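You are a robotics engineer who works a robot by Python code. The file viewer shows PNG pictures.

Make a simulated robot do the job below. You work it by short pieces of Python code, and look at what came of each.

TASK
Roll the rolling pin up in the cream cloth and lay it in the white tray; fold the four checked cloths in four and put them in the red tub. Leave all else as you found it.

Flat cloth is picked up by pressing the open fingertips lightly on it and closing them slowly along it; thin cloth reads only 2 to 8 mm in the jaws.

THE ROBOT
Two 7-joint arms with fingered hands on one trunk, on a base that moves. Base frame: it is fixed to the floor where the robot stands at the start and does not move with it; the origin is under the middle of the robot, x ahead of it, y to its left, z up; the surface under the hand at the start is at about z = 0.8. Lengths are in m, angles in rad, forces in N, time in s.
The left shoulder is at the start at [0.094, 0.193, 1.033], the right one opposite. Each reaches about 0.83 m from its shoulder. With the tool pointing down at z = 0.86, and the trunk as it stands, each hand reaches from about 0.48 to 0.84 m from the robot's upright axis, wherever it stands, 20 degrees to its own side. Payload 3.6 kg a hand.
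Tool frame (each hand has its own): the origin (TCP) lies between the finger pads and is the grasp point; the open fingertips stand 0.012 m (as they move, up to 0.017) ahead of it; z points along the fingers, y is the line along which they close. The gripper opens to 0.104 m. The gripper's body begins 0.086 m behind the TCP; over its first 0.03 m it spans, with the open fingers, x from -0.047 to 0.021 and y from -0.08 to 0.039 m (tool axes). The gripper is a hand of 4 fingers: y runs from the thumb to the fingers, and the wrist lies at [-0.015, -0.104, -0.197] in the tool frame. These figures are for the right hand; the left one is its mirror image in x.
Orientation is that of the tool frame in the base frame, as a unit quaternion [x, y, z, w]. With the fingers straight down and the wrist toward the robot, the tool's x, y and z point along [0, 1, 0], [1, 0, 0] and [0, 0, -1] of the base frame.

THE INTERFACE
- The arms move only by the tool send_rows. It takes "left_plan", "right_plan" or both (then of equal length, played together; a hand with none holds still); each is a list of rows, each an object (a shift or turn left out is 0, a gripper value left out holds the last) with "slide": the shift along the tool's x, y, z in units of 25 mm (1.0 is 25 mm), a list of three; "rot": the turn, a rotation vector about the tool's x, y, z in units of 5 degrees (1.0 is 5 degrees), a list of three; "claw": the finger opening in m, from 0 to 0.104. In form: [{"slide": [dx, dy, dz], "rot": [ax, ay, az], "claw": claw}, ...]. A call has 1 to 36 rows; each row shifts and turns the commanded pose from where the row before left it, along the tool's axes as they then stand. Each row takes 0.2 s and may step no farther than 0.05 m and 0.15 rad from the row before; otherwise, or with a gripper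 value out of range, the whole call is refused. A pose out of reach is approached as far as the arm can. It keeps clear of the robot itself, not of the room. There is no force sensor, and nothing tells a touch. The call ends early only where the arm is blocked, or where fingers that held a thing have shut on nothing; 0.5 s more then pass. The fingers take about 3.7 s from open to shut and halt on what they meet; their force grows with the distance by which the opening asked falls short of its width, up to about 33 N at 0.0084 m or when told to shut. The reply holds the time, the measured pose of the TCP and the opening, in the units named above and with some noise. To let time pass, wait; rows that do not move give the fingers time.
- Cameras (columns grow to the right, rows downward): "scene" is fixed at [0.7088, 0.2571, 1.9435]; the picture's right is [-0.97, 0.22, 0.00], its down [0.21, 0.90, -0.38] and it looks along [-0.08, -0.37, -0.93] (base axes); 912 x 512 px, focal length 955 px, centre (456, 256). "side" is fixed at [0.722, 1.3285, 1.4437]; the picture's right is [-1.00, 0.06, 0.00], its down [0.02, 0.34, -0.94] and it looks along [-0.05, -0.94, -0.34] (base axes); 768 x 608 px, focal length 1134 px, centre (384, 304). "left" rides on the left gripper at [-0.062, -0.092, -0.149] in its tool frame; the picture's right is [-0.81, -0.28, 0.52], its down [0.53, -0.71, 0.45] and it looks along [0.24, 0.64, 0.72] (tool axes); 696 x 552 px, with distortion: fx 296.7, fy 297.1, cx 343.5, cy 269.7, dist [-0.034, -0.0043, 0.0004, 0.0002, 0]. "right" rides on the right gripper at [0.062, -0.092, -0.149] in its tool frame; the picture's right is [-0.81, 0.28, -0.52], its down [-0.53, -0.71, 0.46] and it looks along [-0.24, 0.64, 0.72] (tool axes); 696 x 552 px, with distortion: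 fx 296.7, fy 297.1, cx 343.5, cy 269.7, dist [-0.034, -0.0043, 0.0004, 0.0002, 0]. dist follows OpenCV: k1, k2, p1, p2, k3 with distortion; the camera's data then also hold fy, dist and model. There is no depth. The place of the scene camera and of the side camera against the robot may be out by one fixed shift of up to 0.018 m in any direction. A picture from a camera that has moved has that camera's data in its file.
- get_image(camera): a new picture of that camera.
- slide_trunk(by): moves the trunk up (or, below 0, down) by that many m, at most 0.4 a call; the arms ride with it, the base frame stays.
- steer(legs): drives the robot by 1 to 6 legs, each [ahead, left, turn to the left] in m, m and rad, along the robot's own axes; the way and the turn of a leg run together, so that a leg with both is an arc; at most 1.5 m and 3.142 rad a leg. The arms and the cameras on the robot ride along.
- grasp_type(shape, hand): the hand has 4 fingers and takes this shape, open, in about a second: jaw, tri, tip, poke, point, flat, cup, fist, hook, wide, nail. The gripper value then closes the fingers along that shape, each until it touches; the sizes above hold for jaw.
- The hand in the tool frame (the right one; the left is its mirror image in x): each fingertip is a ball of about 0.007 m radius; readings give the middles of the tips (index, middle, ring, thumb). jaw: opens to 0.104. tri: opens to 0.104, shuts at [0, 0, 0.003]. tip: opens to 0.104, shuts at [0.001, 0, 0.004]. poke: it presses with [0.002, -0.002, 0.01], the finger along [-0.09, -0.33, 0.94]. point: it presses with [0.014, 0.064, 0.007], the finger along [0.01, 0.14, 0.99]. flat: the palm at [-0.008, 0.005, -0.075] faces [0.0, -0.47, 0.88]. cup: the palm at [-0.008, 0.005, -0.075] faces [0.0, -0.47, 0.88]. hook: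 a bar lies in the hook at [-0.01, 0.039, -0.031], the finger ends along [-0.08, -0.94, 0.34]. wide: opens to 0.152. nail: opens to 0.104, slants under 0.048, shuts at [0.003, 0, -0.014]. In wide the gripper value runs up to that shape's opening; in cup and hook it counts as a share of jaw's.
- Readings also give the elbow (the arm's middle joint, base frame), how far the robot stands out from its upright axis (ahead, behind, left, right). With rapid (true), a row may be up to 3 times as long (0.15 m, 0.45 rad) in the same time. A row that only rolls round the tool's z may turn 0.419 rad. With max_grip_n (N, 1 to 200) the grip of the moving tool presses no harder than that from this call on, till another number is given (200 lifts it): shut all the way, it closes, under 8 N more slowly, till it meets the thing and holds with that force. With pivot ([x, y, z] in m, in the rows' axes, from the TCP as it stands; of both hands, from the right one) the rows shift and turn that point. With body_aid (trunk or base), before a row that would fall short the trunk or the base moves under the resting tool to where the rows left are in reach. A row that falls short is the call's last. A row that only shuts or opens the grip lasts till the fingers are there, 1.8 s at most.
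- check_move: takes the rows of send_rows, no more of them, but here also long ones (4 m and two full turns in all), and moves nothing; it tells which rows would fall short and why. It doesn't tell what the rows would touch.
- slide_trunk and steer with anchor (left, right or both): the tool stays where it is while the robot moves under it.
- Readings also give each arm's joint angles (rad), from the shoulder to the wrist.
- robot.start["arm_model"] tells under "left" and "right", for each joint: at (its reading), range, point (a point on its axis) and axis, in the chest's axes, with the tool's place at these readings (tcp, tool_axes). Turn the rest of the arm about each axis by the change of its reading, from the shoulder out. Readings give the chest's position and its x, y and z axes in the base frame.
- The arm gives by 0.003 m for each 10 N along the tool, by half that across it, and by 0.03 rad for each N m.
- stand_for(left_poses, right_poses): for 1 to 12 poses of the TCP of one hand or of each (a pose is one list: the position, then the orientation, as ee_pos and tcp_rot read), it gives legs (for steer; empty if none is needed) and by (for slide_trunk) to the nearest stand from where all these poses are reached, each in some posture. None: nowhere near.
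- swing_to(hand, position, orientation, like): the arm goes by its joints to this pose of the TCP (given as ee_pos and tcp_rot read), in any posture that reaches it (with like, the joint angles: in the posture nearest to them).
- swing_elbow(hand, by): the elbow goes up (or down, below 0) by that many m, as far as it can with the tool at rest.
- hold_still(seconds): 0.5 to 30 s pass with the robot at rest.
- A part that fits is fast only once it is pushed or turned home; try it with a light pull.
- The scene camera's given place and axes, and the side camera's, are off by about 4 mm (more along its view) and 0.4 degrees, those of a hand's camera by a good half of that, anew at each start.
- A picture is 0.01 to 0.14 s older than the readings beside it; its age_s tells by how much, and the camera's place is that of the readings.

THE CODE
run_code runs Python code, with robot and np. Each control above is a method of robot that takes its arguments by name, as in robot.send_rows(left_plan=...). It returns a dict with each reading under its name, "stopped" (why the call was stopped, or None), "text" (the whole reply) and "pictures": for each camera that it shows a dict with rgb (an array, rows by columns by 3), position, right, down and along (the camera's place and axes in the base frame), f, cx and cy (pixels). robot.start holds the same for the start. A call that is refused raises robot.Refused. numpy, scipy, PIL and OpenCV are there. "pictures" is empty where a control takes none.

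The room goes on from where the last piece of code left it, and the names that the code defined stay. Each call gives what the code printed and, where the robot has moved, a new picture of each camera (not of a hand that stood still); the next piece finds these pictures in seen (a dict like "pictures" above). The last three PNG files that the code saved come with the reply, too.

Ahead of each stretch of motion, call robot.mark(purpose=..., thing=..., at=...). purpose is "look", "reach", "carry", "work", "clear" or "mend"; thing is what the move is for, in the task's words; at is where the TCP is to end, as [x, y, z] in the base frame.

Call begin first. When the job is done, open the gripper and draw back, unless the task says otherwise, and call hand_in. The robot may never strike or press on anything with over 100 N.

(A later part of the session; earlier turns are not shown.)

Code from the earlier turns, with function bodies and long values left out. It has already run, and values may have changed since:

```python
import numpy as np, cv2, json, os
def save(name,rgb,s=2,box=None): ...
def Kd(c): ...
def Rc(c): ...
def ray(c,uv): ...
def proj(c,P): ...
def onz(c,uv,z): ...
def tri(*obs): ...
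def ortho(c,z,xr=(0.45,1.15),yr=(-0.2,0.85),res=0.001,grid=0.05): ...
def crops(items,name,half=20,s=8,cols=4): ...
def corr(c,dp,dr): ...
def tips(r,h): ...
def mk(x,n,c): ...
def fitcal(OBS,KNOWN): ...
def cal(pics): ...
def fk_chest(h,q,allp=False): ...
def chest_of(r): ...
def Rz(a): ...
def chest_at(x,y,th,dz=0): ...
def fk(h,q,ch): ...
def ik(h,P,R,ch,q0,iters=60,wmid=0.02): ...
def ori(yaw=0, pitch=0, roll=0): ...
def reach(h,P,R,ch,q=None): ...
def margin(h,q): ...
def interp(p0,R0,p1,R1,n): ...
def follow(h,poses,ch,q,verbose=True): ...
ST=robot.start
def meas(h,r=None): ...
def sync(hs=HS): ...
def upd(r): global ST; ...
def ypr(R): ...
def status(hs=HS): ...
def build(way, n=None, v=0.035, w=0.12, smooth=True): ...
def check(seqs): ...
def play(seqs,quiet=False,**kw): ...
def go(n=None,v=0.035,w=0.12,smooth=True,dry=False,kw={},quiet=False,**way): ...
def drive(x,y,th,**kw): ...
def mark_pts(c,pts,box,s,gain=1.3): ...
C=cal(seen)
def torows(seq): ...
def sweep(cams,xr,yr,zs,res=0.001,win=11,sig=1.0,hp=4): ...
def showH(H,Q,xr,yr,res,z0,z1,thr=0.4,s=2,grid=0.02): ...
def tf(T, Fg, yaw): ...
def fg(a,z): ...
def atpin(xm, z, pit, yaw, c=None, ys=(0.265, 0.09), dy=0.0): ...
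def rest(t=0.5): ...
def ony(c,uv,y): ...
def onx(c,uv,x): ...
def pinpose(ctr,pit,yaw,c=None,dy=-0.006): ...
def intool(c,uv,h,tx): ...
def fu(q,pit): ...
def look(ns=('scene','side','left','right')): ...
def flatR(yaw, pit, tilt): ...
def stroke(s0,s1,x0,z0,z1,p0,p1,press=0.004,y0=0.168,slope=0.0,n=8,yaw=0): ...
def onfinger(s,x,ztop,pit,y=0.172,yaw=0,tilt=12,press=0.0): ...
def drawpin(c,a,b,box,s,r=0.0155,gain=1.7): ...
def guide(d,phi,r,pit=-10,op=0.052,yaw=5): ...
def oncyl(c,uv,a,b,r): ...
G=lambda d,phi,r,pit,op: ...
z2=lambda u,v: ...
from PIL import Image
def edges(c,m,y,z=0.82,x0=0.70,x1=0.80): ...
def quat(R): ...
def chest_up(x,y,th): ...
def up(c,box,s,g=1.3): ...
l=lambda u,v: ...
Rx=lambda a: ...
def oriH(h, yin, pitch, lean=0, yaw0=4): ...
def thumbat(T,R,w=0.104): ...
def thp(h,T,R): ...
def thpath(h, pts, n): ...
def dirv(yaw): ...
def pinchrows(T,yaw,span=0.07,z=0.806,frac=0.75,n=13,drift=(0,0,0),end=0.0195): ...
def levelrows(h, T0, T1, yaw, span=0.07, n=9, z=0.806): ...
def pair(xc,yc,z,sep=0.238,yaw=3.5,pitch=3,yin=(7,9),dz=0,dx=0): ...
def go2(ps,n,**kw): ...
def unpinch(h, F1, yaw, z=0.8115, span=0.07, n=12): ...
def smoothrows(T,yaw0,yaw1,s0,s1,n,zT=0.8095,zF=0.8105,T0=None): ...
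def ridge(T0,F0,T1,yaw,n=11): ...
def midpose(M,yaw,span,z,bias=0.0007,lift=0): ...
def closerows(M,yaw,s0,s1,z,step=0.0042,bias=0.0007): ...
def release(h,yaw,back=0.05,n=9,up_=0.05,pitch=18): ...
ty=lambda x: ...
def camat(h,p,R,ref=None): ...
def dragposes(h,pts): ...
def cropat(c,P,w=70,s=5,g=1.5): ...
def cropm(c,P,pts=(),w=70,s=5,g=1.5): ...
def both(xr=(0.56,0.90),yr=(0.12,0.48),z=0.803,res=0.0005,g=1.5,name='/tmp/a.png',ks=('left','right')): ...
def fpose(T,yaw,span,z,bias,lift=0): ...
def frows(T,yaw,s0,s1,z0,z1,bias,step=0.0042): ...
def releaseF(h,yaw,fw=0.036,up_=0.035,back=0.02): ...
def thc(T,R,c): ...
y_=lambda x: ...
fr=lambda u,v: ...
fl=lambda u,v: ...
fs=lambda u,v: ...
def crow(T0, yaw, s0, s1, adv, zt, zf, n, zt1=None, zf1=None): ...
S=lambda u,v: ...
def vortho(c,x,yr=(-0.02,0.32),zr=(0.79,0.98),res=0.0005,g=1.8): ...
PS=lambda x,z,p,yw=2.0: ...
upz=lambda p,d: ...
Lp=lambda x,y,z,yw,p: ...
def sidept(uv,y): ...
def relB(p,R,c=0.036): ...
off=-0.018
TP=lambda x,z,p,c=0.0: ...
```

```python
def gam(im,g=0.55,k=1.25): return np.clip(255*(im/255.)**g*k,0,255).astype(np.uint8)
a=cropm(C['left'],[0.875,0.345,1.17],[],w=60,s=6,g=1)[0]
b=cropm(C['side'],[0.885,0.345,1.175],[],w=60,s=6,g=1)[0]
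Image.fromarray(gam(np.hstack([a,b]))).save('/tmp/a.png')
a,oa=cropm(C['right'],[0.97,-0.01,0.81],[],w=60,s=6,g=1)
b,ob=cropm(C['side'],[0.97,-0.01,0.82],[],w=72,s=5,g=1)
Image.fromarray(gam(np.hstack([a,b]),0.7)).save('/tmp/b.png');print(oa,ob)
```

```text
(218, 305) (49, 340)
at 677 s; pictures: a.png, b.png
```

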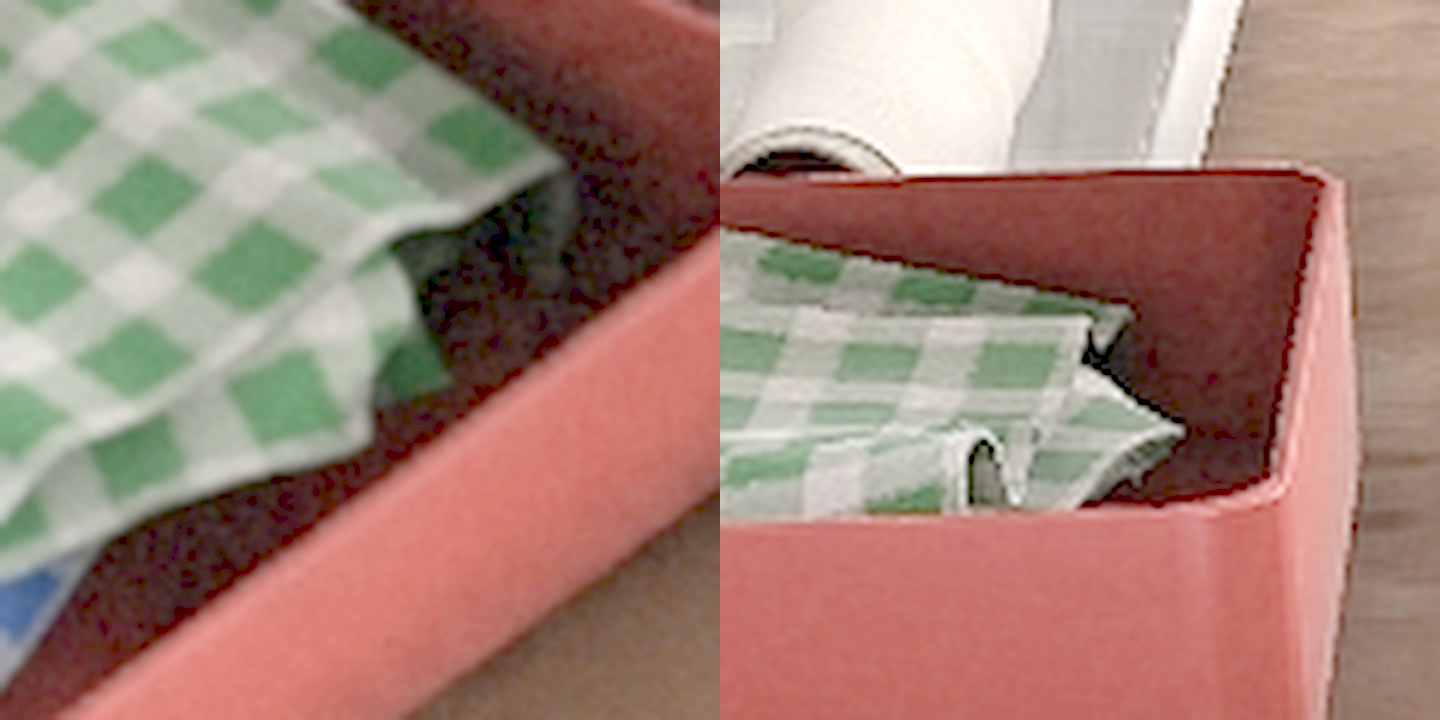

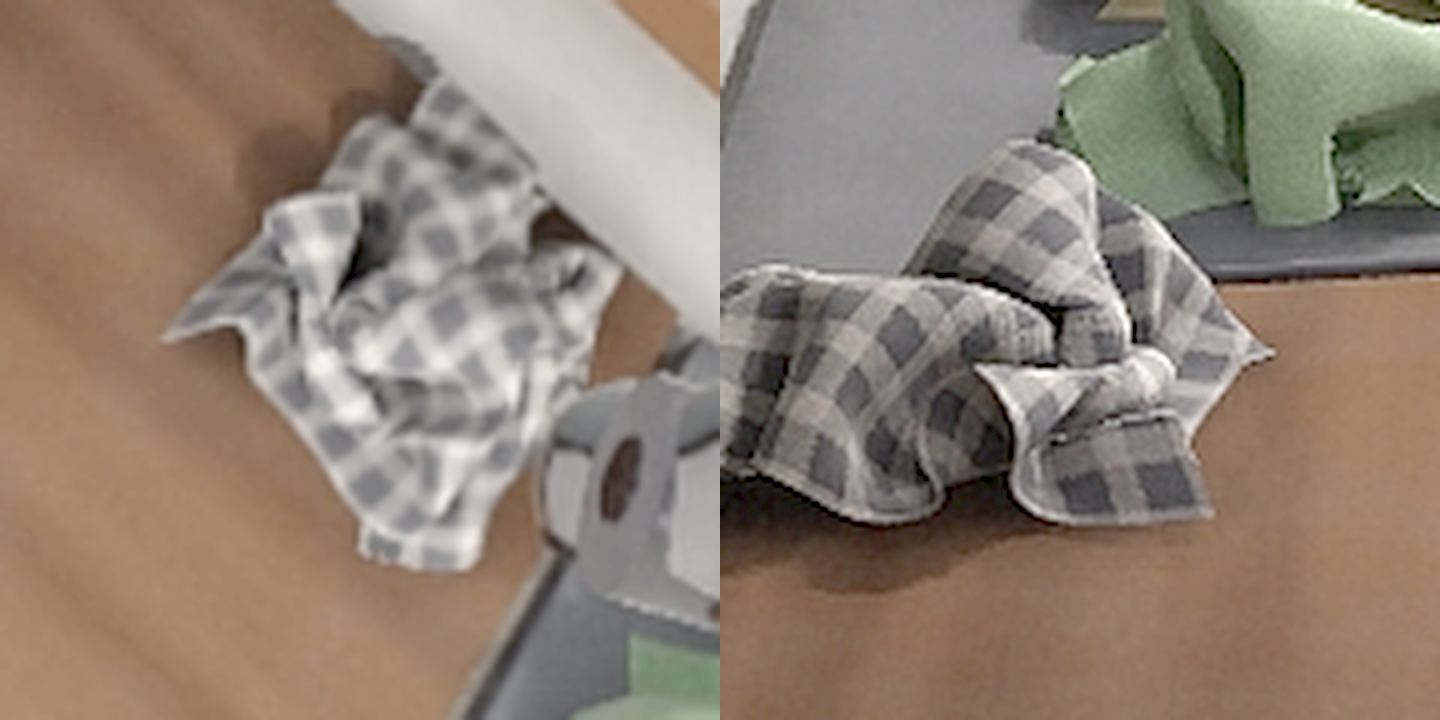

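```python
robot.mark(purpose='reach',thing='grey checked cloth',at=[0.70,0.255,1.008])
drive(0.115,0.035,0.06)
r=upd(robot.slide_trunk(by=-0.26));sync();status()
look()
a,oa=cropm(C['right'],[0.97,-0.01,0.81],[],w=60,s=6,g=1)
b,ob=cropm(C['left'],[0.97,-0.01,0.81],[],w=60,s=6,g=1)
Image.fromarray(gam(np.hstack([b,a]),0.7)).save('/tmp/b.png');print(ob,oa)
```

```text
t=679.9 stopped=None base=[0.1108, 0.0364, 0.052]
  left [0.6989 0.2495 1.2676] ypr [-4.4 12.   0.1] meas-cmd mm [0. 0. 0.] deg [0. 0. 0.] w 0.0983 q [ 1.6   0.67 -0.85  1.59  0.92 -1.48  0.55] elb [0.367, 0.42, 1.275]
  right [ 0.5774 -0.2211  1.219 ] ypr [19.6 12.2  0. ] meas-cmd mm [0. 0. 0.] deg [0. 0. 0.] w 0.0488 q [ 1.19  1.33 -0.6   2.12 -1.83  1.21 -2.7 ] elb [0.244, -0.45, 1.27]
t=683.6 stopped=None base=[0.1107, 0.0363, 0.052]
  left [0.6989 0.2502 1.0079] ypr [-4.3 12.  -0. ] meas-cmd mm [0. 0. 0.] deg [0. 0. 0.] w 0.0983 q [ 1.8   0.6  -0.45  1.92  0.79 -1.83  0.53] elb [0.44, 0.411, 0.951]
  right [ 0.5773 -0.2207  0.9595] ypr [19.6 12.2 -0.2] meas-cmd mm [0. 0. 0.] deg [0. 0. 0.] w 0.0488 q [ 1.21  1.82 -0.3   2.36 -1.63  0.85 -2.59] elb [0.217, -0.457, 1.106]
(446, 114) (248, 122)
at 684 s; pictures: scene, right, left, side, b.png
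```

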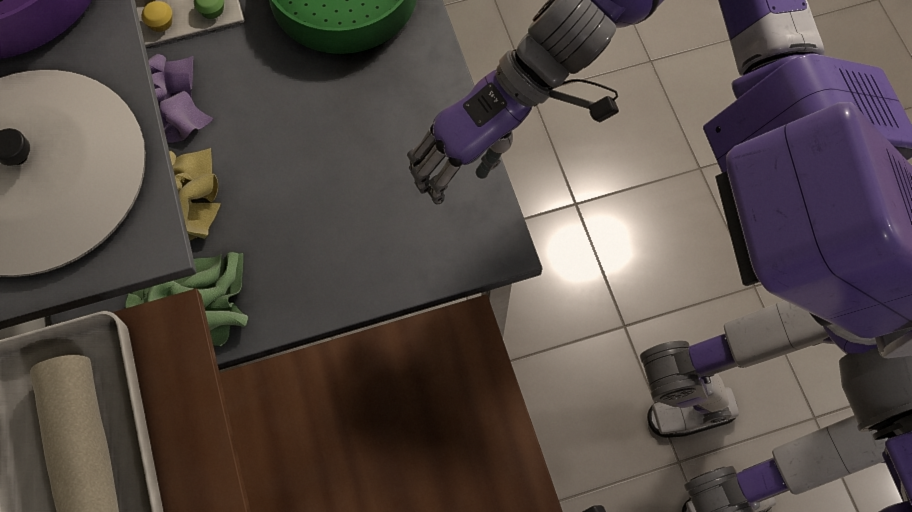

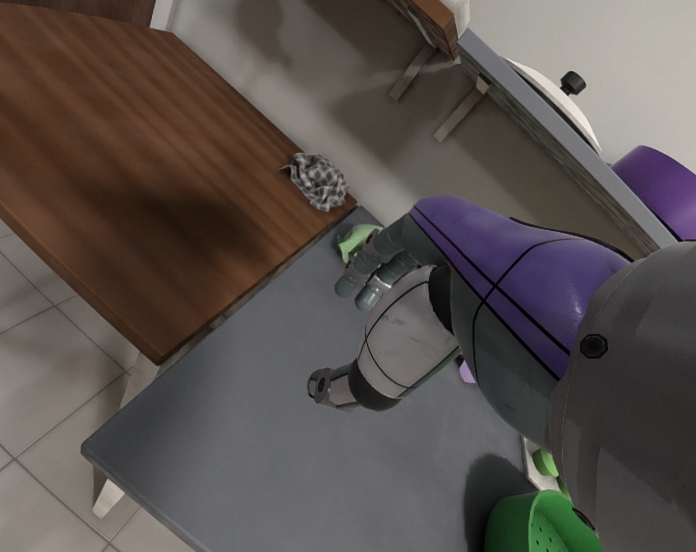

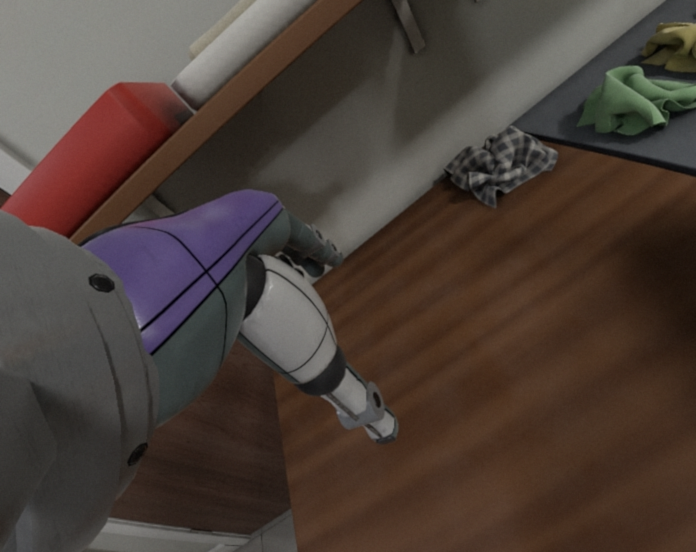

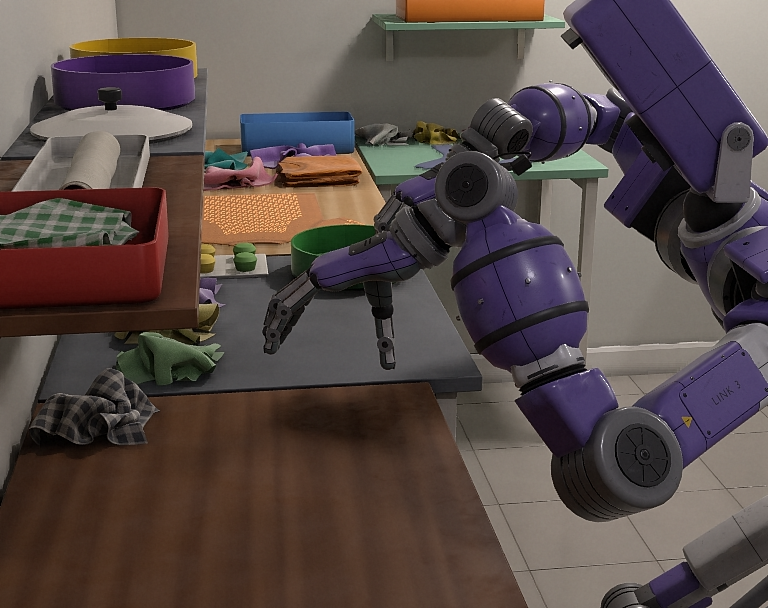

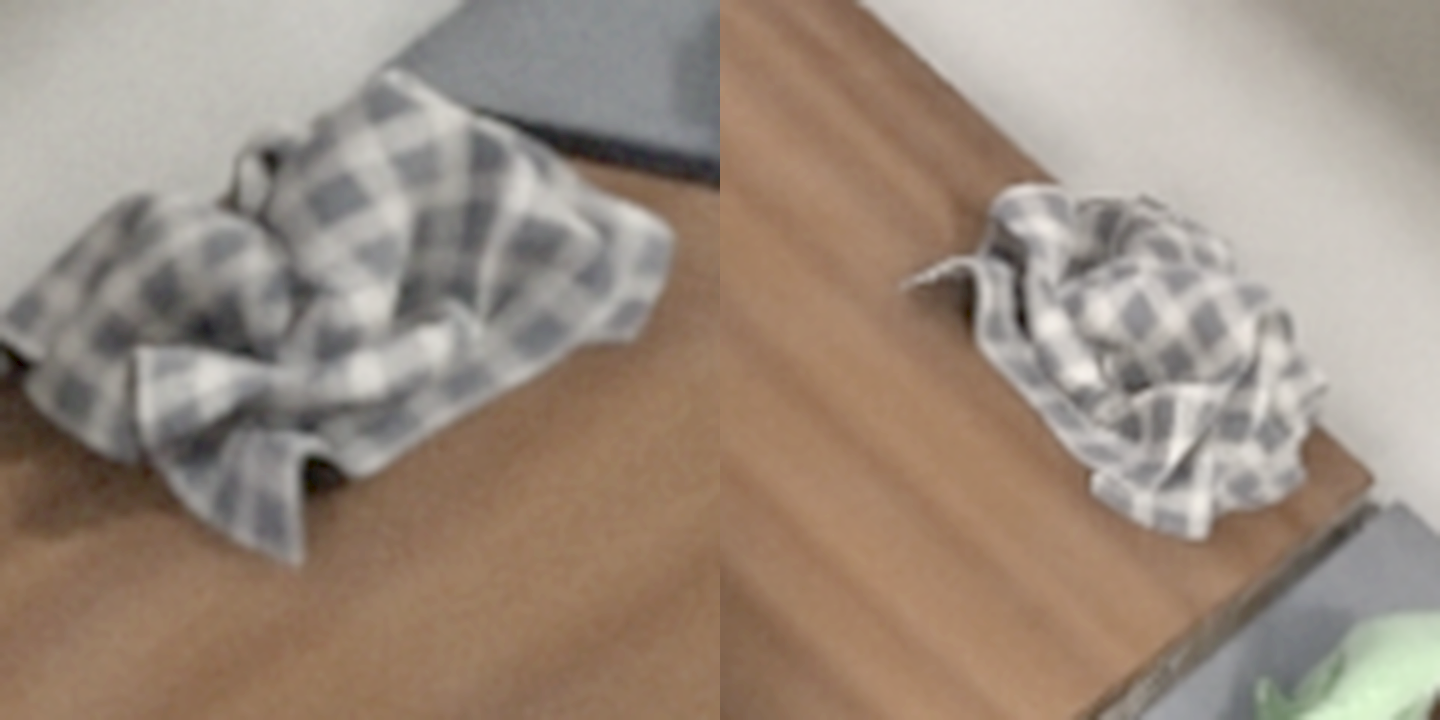

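```python
FL=tri((C['left'],(446+300/6-0.5,114+568/6-0.5)),(C['side'],(49+(1212-720)/5-0.5,340+517/5-0.5)));print(FL)
print(tri((C['left'],(446+640/6-0.5,114+340/6-0.5)),(C['side'],(49+(1272-720)/5-0.5,340+355/5-0.5))))
print(tri((C['left'],(446+640/6-0.5,114+340/6-0.5)),(C['right'],(248+(1092-720)/6-0.5,122+488/6-0.5))))
robot.mark(purpose='reach',thing='grey checked cloth',at=[0.90,0.07,0.89])
r=upd(robot.swing_elbow(hand='left',by=0.10));sync();status()
RL=oriH('left',10,31,17);RR=oriH('right',10,31,17)
L1=(thp('left',[0.73,0.15,0.905],oriH('left',9,24,9)),oriH('left',9,24,9),0.104);L2=(thp('left',[0.855,0.075,0.855],RL),RL,0.104)
R1=(thp('right',[0.70,-0.12,0.90],oriH('right',12,24,9)),oriH('right',12,24,9),0.085);R2=(thp('right',[0.855,-0.06,0.855],RR),RR,0.104)
go(left=[L1,L2],right=[R1,R2],n=[6,6],dry=True)
for h,ps in (('left',[L1,L2,(thp('left',[0.94,0.035,0.807],RL),RL)]),('right',[R1,R2,(thp('right',[0.94,-0.06,0.807],RR),RR)])):
    follow(h,[p[:2] for p in ps],chest_of(ST),np.array(ST[h+'_joint angles']))
```

```text
(array([0.9312, 0.0413, 0.8007]), array([0.0007, 0.0007]))
(array([ 0.9285, -0.0542,  0.8004]), array([0.0007, 0.0007]))
(array([ 0.9237, -0.0508,  0.8049]), array([0.0007, 0.0007]))
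t=685.1 stopped=None base=[0.1107, 0.0363, 0.052]
  left [0.6991 0.2494 1.0071] ypr [-4.3 11.9  0.1] meas-cmd mm [0. 0. 0.] deg [0. 0. 0.] w 0.0983 q [ 2.25  0.92 -1.14  1.92  1.12 -1.43  0.82] elb [0.391, 0.476, 1.054]
  right [ 0.5775 -0.2205  0.9589] ypr [19.6 12.2 -0.2] meas-cmd mm [0. 0. 0.] deg [0. 0. 0.] w 0.0488 q [ 1.21  1.82 -0.3   2.36 -1.62  0.85 -2.59] elb [0.217, -0.457, 1.105]
rows 12 every row is in reach
left fingertips at the last pose, as now bent (base frame): [[0.957, 0.077, 0.914], [0.961, 0.093, 0.91], [0.961, 0.111, 0.908], [0.856, 0.076, 0.856]]
right fingertips at the last pose, as now bent (base frame): [[0.933, -0.048, 0.899], [0.937, -0.064, 0.894], [0.94, -0.08, 0.892], [0.877, -0.058, 0.866]]
  left [0.785 0.15  0.931] err=0.000 worst=0.000 q=[ 1.98  0.68 -1.17  1.8   0.65 -1.13  1.08] min margin 0.72@4 elbow=[0.44 0.42 0.98]
  left [0.907 0.08  0.886] err=0.000 worst=0.000 q=[ 1.89  0.29 -1.11  1.16  0.44 -0.73  1.06] min margin 0.69@2 elbow=[0.49 0.31 0.95]
  left [0.992 0.04  0.838] err=0.031 worst=0.031 q=[ 2.06 -0.14 -1.69  0.24  1.13 -0.22  0.85] min margin 0.20@4 elbow=[0.5  0.18 0.98]
  right [ 0.752 -0.109  0.925] err=0.000 worst=0.000 q=[-0.36  2.13  0.94  1.97 -2.33  0.56 -1.78] min margin 0.43@2 elbow=[ 0.39 -0.39  1.12]
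  right [ 0.905 -0.057  0.885] err=0.000 worst=0.000 q=[-0.88  2.5   1.33  1.28 -2.43  0.35 -1.77] min margin 0.07@2 elbow=[ 0.49 -0.3   1.04]
  right [ 0.99  -0.057  0.837] err=0.246 worst=0.246 q=[-1.02  2.54  1.37  0.7  -1.56  0.16 -2.71] min margin 0.03@2 elbow=[ 0.5  -0.29  1.  ]
at 685 s; pictures: scene, side
```

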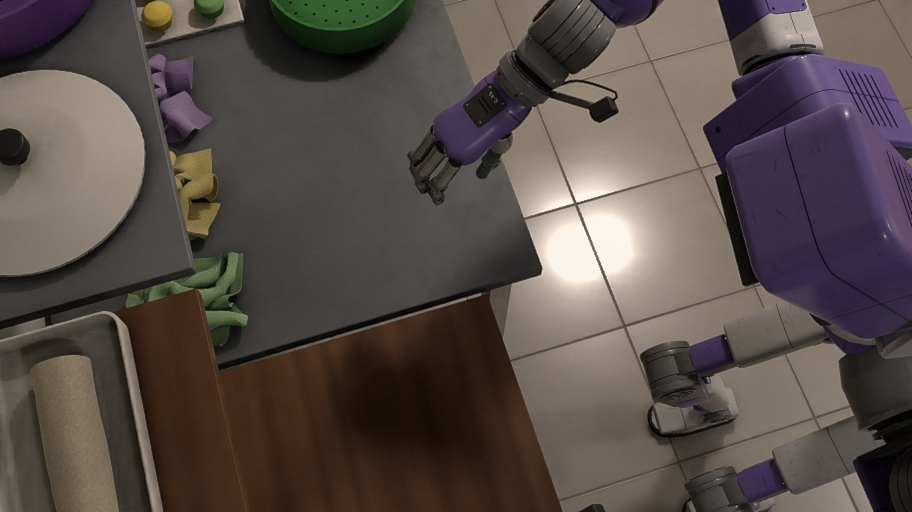

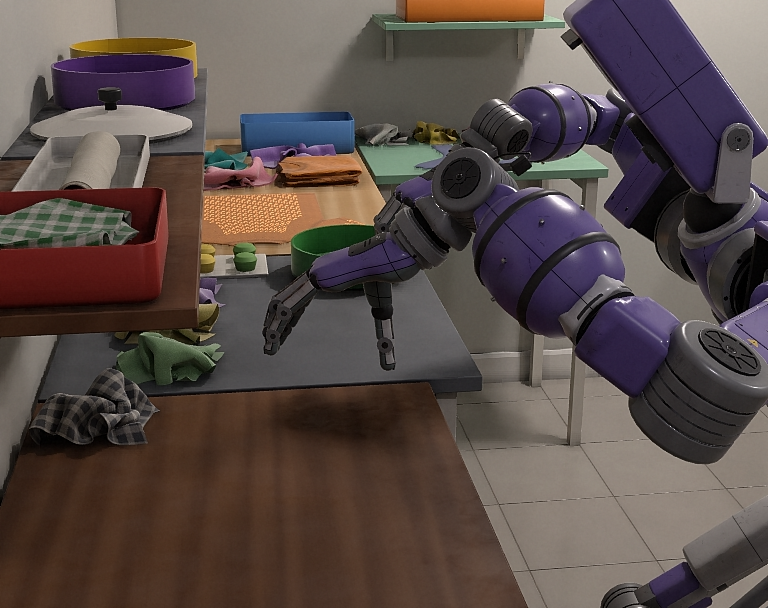

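```python
robot.mark(purpose='reach',thing='grey checked cloth',at=[0.90,0.07,0.89])
drive(0.157,0.03,0.06)
Lf=(thp('left',[0.94,0.035,0.807],RL),RL,0.104);Rf=(thp('right',[0.94,-0.06,0.807],RR),RR,0.104)
L1=(thp('left',[0.745,0.16,0.905],oriH('left',9,24,9)),oriH('left',9,24,9),0.104)
R1=(thp('right',[0.72,-0.125,0.90],oriH('right',12,24,9)),oriH('right',12,24,9),0.085)
go(left=[L1,L2,Lf],right=[R1,R2,Rf],n=[6,6,4],dry=True)
for h,ps in (('left',[L1,L2,Lf]),('right',[R1,R2,Rf])):
    follow(h,[p[:2] for p in ps],chest_of(ST),np.array(ST[h+'_joint angles']))
follow('right',[p[:2] for p in (R1,R2,Rf)],chest_of(ST),np.array([1.88,1.3,-1.0,2.2,-1.9,1.2,-2.5]));
```

```text
t=686.3 stopped=None base=[0.1588, 0.0267, 0.069]
  left [0.7458 0.2476 1.0068] ypr [-3.9 11.9  0.1] meas-cmd mm [0. 0. 0.] deg [0. 0. 0.] w 0.0983 q [ 2.25  0.92 -1.14  1.92  1.12 -1.43  0.82] elb [0.436, 0.472, 1.053]
  right [ 0.6276 -0.2235  0.9585] ypr [19.9 12.1 -0.2] meas-cmd mm [0. 0. 0.] deg [0. 0. 0.] w 0.0488 q [ 1.21  1.82 -0.3   2.36 -1.62  0.85 -2.59] elb [0.269, -0.462, 1.105]
rows 16 every row is in reach
left fingertips at the last pose, as now bent (base frame): [[1.041, 0.037, 0.867], [1.045, 0.053, 0.862], [1.046, 0.071, 0.861], [0.941, 0.036, 0.808]]
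right fingertips at the last pose, as now bent (base frame): [[1.018, -0.047, 0.852], [1.021, -0.063, 0.847], [1.025, -0.08, 0.845], [0.962, -0.057, 0.819]]
  left [0.8   0.16  0.931] err=0.000 worst=0.000 q=[ 1.97  0.77 -1.16  1.94  0.66 -1.16  1.13] min margin 0.57@4 elbow=[0.47 0.44 0.99]
  left [0.907 0.08  0.886] err=0.000 worst=0.000 q=[ 1.83  0.41 -1.12  1.45  0.37 -0.87  1.18] min margin 0.81@2 elbow=[0.52 0.34 0.94]
  left [0.992 0.04  0.838] err=0.000 worst=0.000 q=[ 1.91  0.04 -1.15  0.71  0.43 -0.49  1.02] min margin 0.44@2 elbow=[0.55 0.23 0.95]
  right [ 0.772 -0.114  0.925] err=0.000 worst=0.000 q=[-0.31  2.06  0.91  2.1  -2.38  0.62 -1.74] min margin 0.42@4 elbow=[ 0.43 -0.41  1.11]
  right [ 0.905 -0.057  0.885] err=0.001 worst=0.001 q=[-0.89  2.36  1.37  1.56 -2.63  0.5  -1.6 ] min margin 0.20@2 elbow=[ 0.52 -0.34  1.04]
  right [ 0.99  -0.057  0.837] err=0.093 worst=0.093 q=[-1.    2.54  1.35  1.   -2.37  0.21 -1.88] min margin 0.03@2 elbow=[ 0.55 -0.3   1.01]
  right [ 0.772 -0.114  0.925] err=0.000 worst=0.000 q=[ 1.98  1.14 -1.21  2.1  -2.29  0.91 -2.14] min margin 0.42@4 elbow=[ 0.44 -0.42  1.01]
  right [ 0.905 -0.057  0.885] err=0.000 worst=0.000 q=[ 1.88  0.76 -1.21  1.56 -2.53  0.66 -2.05] min margin 0.33@5 elbow=[ 0.51 -0.34  0.96]
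  right [ 0.99  -0.057  0.837] err=0.000 worst=0.000 q=[ 2.04  0.51 -1.56  0.97 -2.24  0.28 -2.19] min margin 0.62@5 elbow=[ 0.56 -0.27  0.99]
at 686 s; pictures: scene, right, left, side
```

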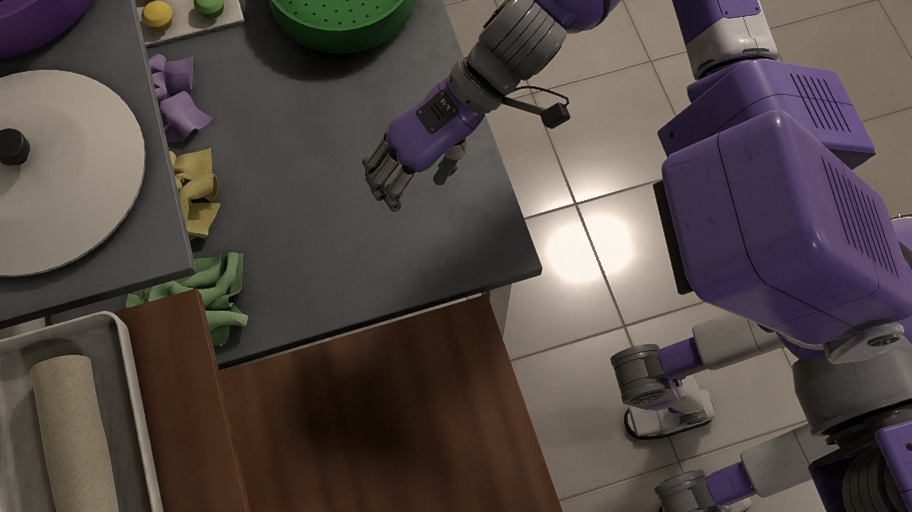

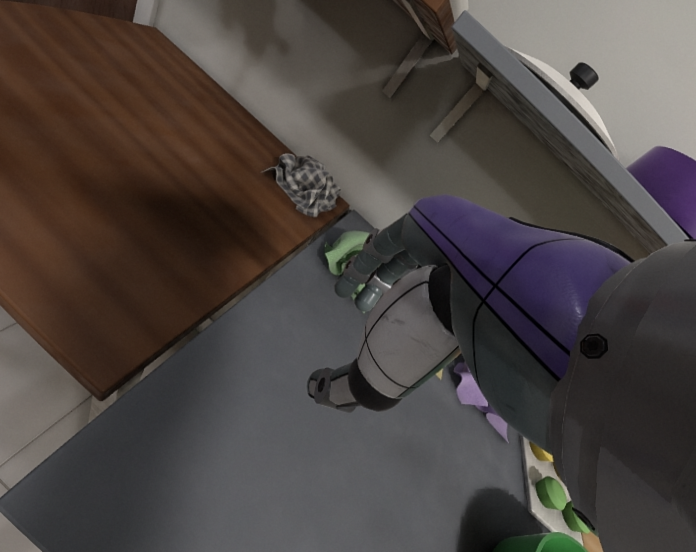

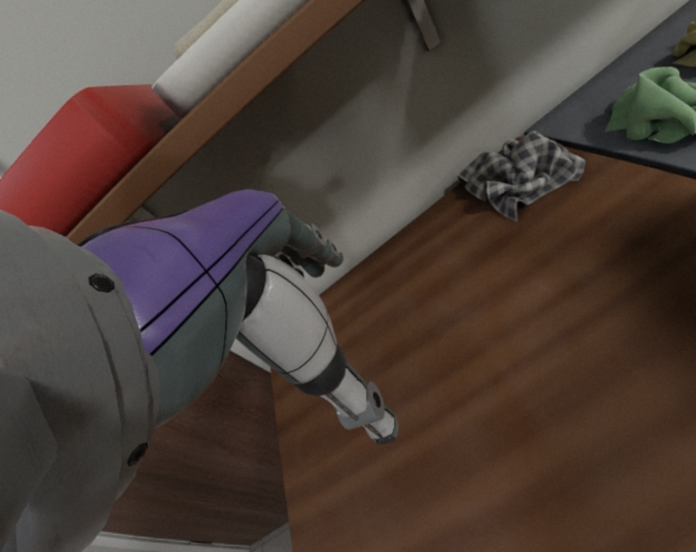

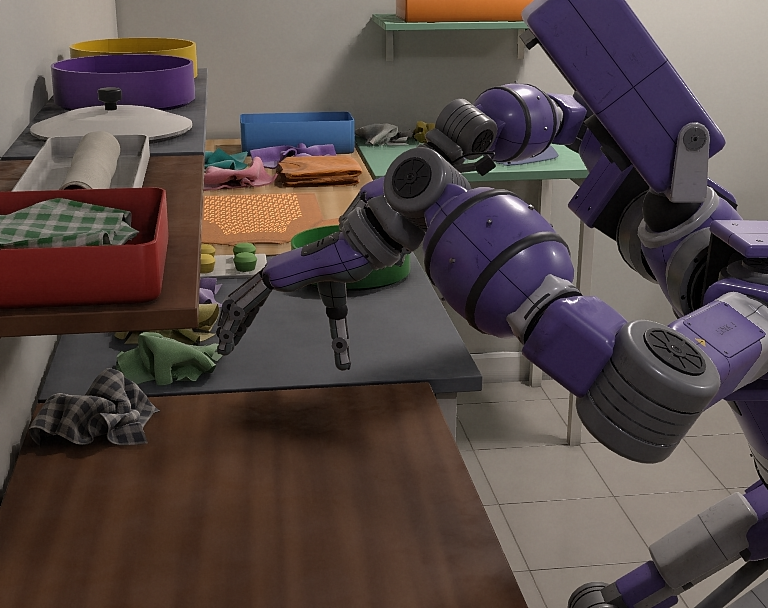

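```python
RL=oriH('left',10,33,17);RR=oriH('right',10,33,17)
L2=(thp('left',[0.865,0.07,0.85],RL),RL,0.104);R2=(thp('right',[0.865,-0.06,0.85],RR),RR,0.104)
L1=(thp('left',[0.755,0.17,0.905],oriH('left',9,25,9)),oriH('left',9,25,9),0.104)
robot.mark(purpose='reach',thing='grey checked cloth',at=[float(v) for v in L2[0]])
go(left=[L1,L2],right=[R1,R2],n=[6,7],kw=dict(max_grip_n=200))
look()
a,oa=cropm(C['right'],[0.95,-0.02,0.81],[],w=90,s=4,g=1)
b,ob=cropm(C['left'],[0.95,-0.02,0.81],[],w=90,s=4,g=1)
Image.fromarray(gam(np.hstack([b,a]),0.7)).save('/tmp/b.png');print(ob,oa)
```

```text
rows 13
t=689.8 stopped=None base=[0.159, 0.0266, 0.069]
  left [0.9153 0.0749 0.8832] ypr [  5.   31.4 -19.9] meas-cmd mm [-0.1 -0.4  0.3] deg [ 0.1 -0.   0.3] w 0.0983 q [ 1.88  0.4  -1.22  1.42  0.32 -0.82  1.3 ] elb [0.521, 0.341, 0.946]
  right [ 0.9133 -0.0564  0.8828] ypr [ 3.1 31.3 20. ] meas-cmd mm [-0.8  1.1  0.9] deg [-0.   0.1 -0.1] w 0.0975 q [ 1.51  0.51 -0.59  1.53 -2.6   0.84 -2.51] elb [0.504, -0.282, 0.871]
(396, 251) (187, 275)
at 692 s; pictures: scene, right, left, side, b.png
```

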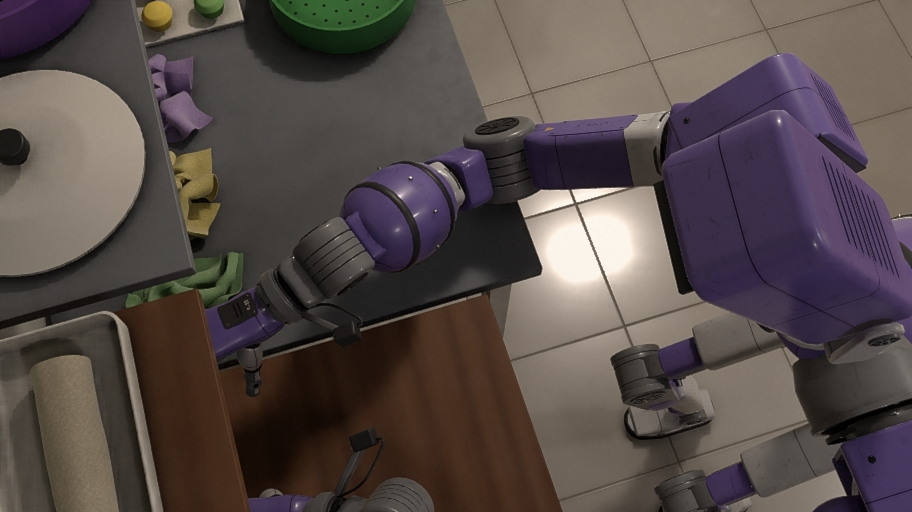

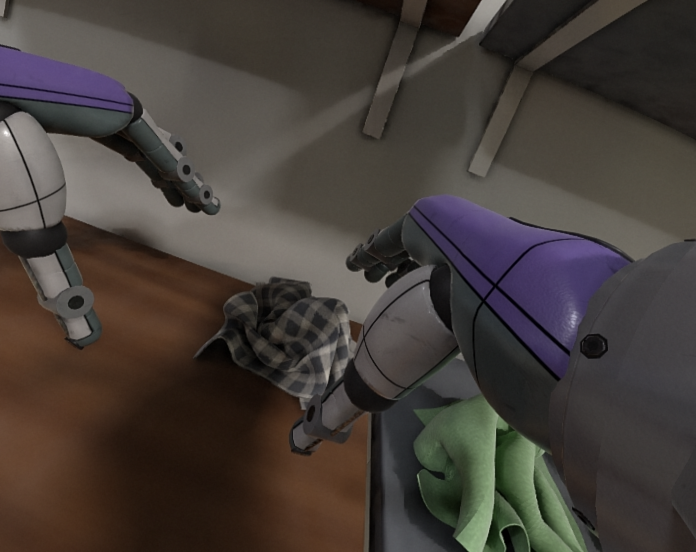

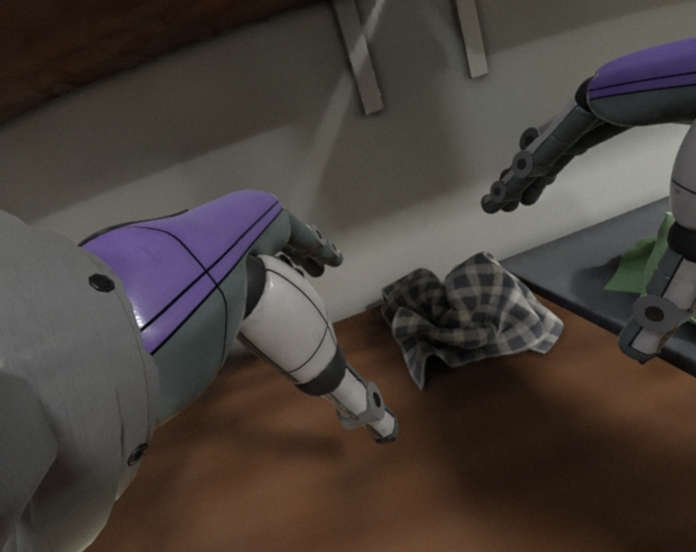

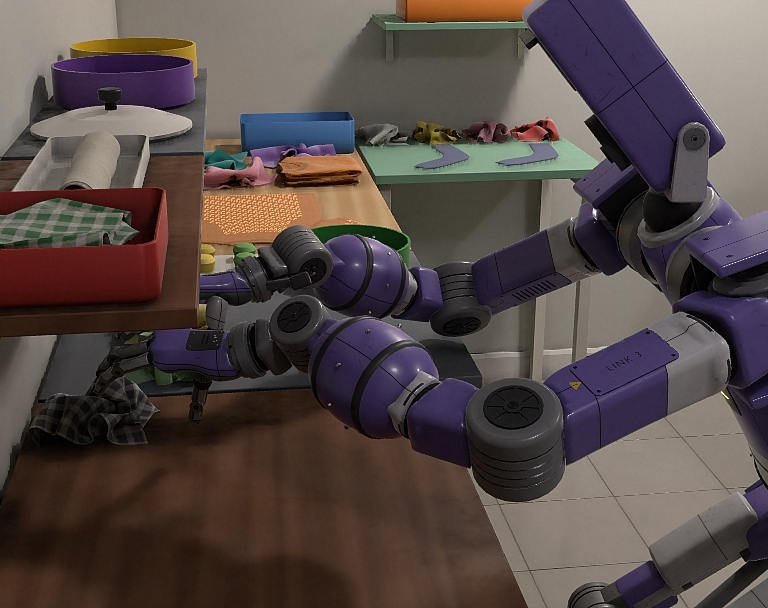

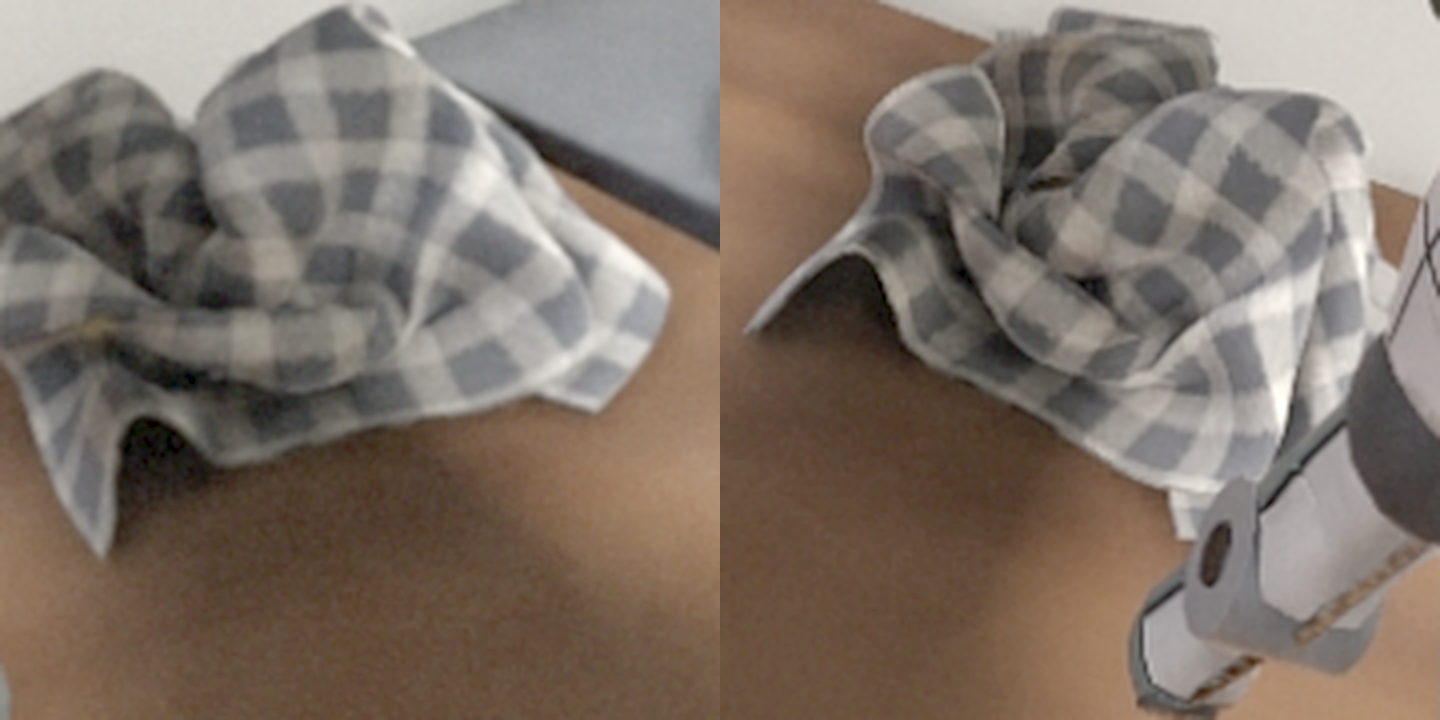

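```python
robot.mark(purpose='reach',thing='grey checked cloth',at=[float(v) for v in R2[0]])
r=upd(robot.swing_elbow(hand='right',by=0.08));sync();status()
cl=C['left'];cr=C['right']
Lq=lambda u,v:(396+u/4-0.5,251+v/4-0.5);Rq=lambda u,v:(187+(u-720)/4-0.5,275+v/4-0.5)
print('FL',tri((cl,Lq(103,555)),(cr,Rq(745,333))))
print('FR',tri((cl,Lq(600,410)),(cr,Rq(1178,538))))
print('arch top',tri((cl,Lq(140,415)),(cr,Rq(855,250))))
print('arch foot',tri((cl,Lq(228,465)),(cr,Rq(908,345))))
print('under',tri((cl,Lq(540,390)),(cr,Rq(1170,488))))
for uv in [(600,410),(668,295),(590,350),(570,270),(540,390),(103,555),(10,370)]: print(uv,onz(cl,Lq(*uv),0.803).round(3),onz(cl,Lq(*uv),0.812).round(3))
look()
both((0.89,1.05),(-0.13,0.09),0.804,0.0003,1.8,'/tmp/a.png',('left','right'))
```

```text
t=694.9 stopped=None base=[0.159, 0.0266, 0.069]
  left [0.9153 0.0751 0.8831] ypr [  5.   31.4 -19.9] meas-cmd mm [0. 0. 0.] deg [0. 0. 0.] w 0.0983 q [ 1.88  0.4  -1.22  1.42  0.31 -0.82  1.3 ] elb [0.521, 0.341, 0.946]
  right [ 0.9135 -0.0569  0.8827] ypr [ 3.1 31.3 20. ] meas-cmd mm [0. 0. 0.] deg [0. 0. 0.] w 0.0975 q [ 1.83  0.73 -1.16  1.53 -2.59  0.64 -2.05] elb [0.513, -0.331, 0.951]
FL (array([0.9299, 0.0419, 0.8023]), array([0.0005, 0.0005]))
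FR (array([ 0.925 , -0.0511,  0.8037]), array([0.0006, 0.0006]))
arch top (array([0.9373, 0.0271, 0.8244]), array([0.0004, 0.0004]))
arch foot (array([0.9395, 0.0132, 0.8059]), array([0.0002, 0.0002]))
under (array([ 0.9347, -0.0459,  0.8039]), array([0.0002, 0.0002]))
(600, 410) [ 0.927 -0.052  0.803] [ 0.917 -0.046  0.812]
(668, 295) [ 0.95  -0.082  0.803] [ 0.939 -0.075  0.812]
(590, 350) [ 0.942 -0.061  0.803] [ 0.932 -0.054  0.812]
(570, 270) [ 0.966 -0.073  0.803] [ 0.955 -0.066  0.812]
(540, 390) [ 0.936 -0.047  0.803] [ 0.926 -0.041  0.812]
(103, 555) [0.93  0.042 0.803] [0.92  0.043 0.812]
(10, 370) [0.995 0.045 0.803] [0.982 0.046 0.812]
at 698 s; pictures: scene, side, a.png
```

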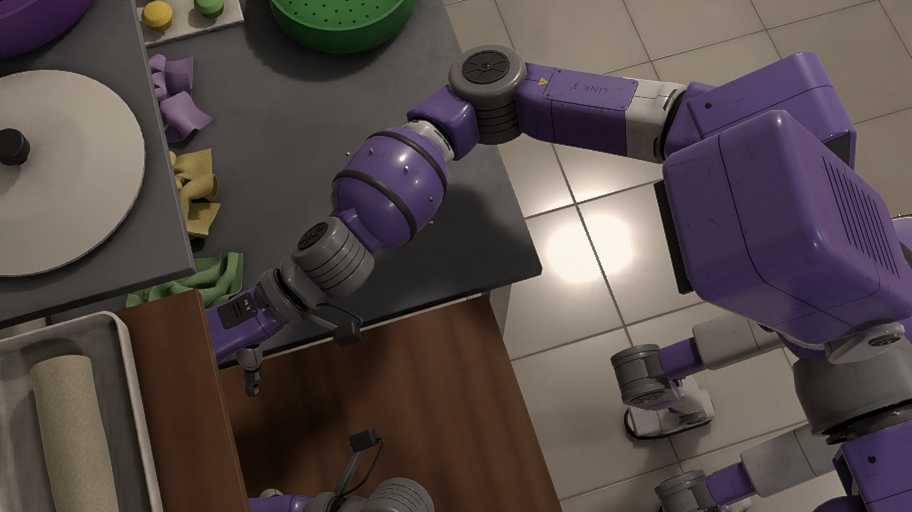

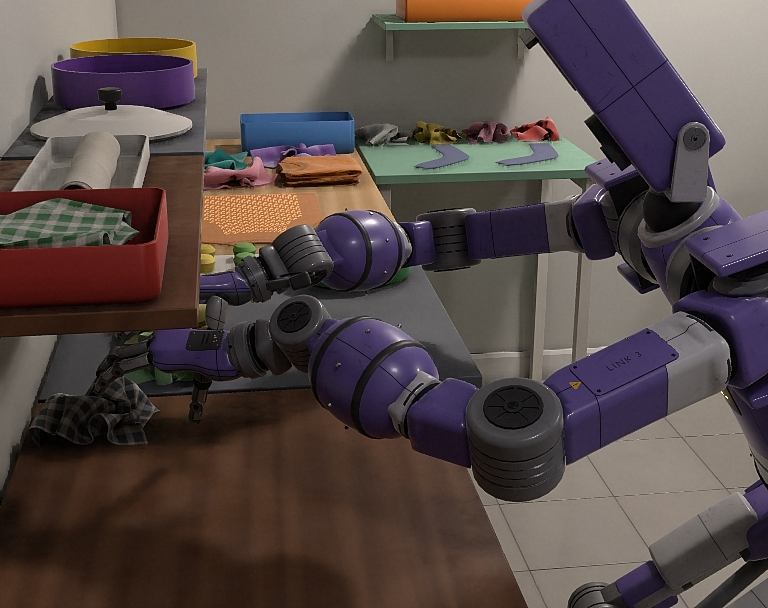

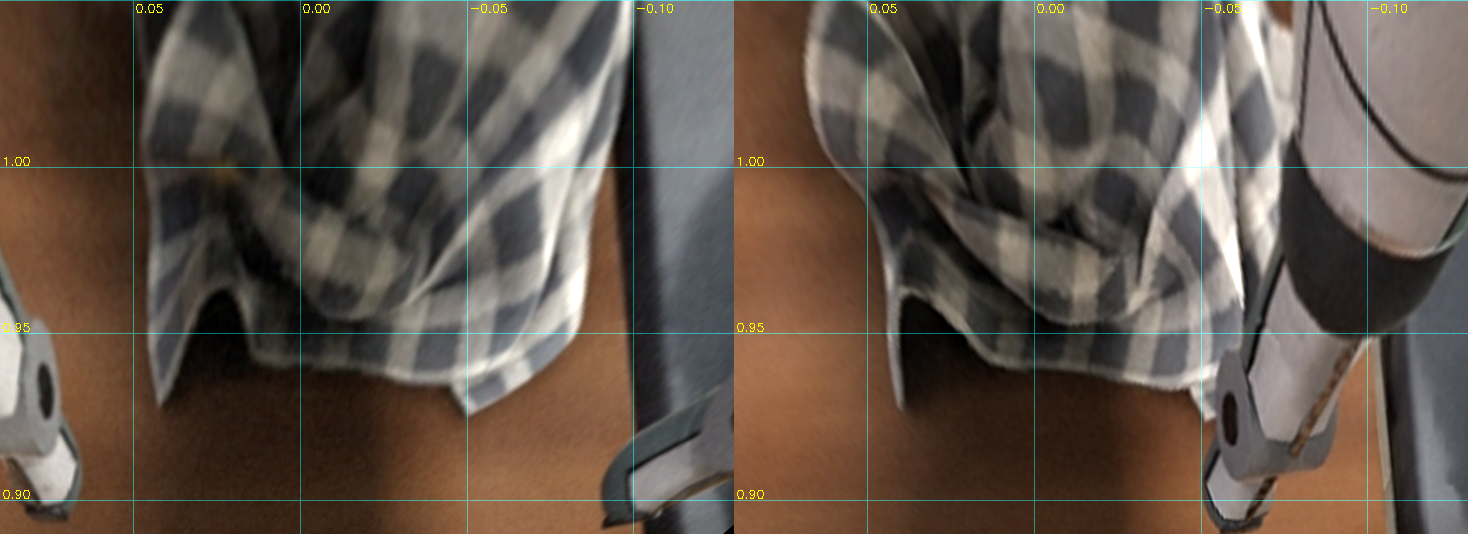

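```python
PL=np.array([0.946,0.0325,0.807]);PR=np.array([0.9365,-0.0635,0.807])
L=[(thp('left',PL+[-0.002,0,0.038],RL),RL),(thp('left',PL,RL),RL)]
Rr=[(thp('right',PR+[-0.006,-0.004,0.028],RR),RR),(thp('right',PR,RR),RR)]
robot.mark(purpose='reach',thing='grey checked cloth',at=[float(v) for v in L[-1][0]])
go(left=L,right=Rr,n=[4,4])
print(tips(ST,'left')[3],tips(ST,'right')[3])
look()
a,oa=cropm(C['right'],[0.945,-0.02,0.81],[],w=120,s=3,g=1)
b,ob=cropm(C['left'],[0.945,-0.02,0.81],[],w=120,s=3,g=1)
Image.fromarray(gam(np.hstack([b,a]),0.7)).save('/tmp/b.png')
Image.fromarray(gam(cropm(C['side'],[0.96,-0.01,0.82],[],w=72,s=8,g=1)[0],0.7)).save('/tmp/c.png')
```

```text
rows 8
t=700.7 stopped=None base=[0.159, 0.0266, 0.069]
  left [0.9952 0.0377 0.8432] ypr [  4.4  31.6 -20.2] meas-cmd mm [-1.2 -0.1  3.3] deg [-0.1 -0.2 -0.4] w 0.0983 q [ 1.92  0.04 -1.22  0.68  0.38 -0.45  1.12] elb [0.546, 0.23, 0.956]
  right [ 0.9849 -0.0612  0.8417] ypr [ 3.3 31.6 19.9] meas-cmd mm [-0.7 -0.2  2.8] deg [-0.1 -0.2 -0. ] w 0.0975 q [ 1.89  0.53 -1.26  1.04 -2.38  0.36 -2.29] elb [0.545, -0.275, 0.953]
[0.9467 0.0332 0.8115] [ 0.9358 -0.0635  0.8092]
at 701 s; pictures: scene, right, left, side, b.png, c.png
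```

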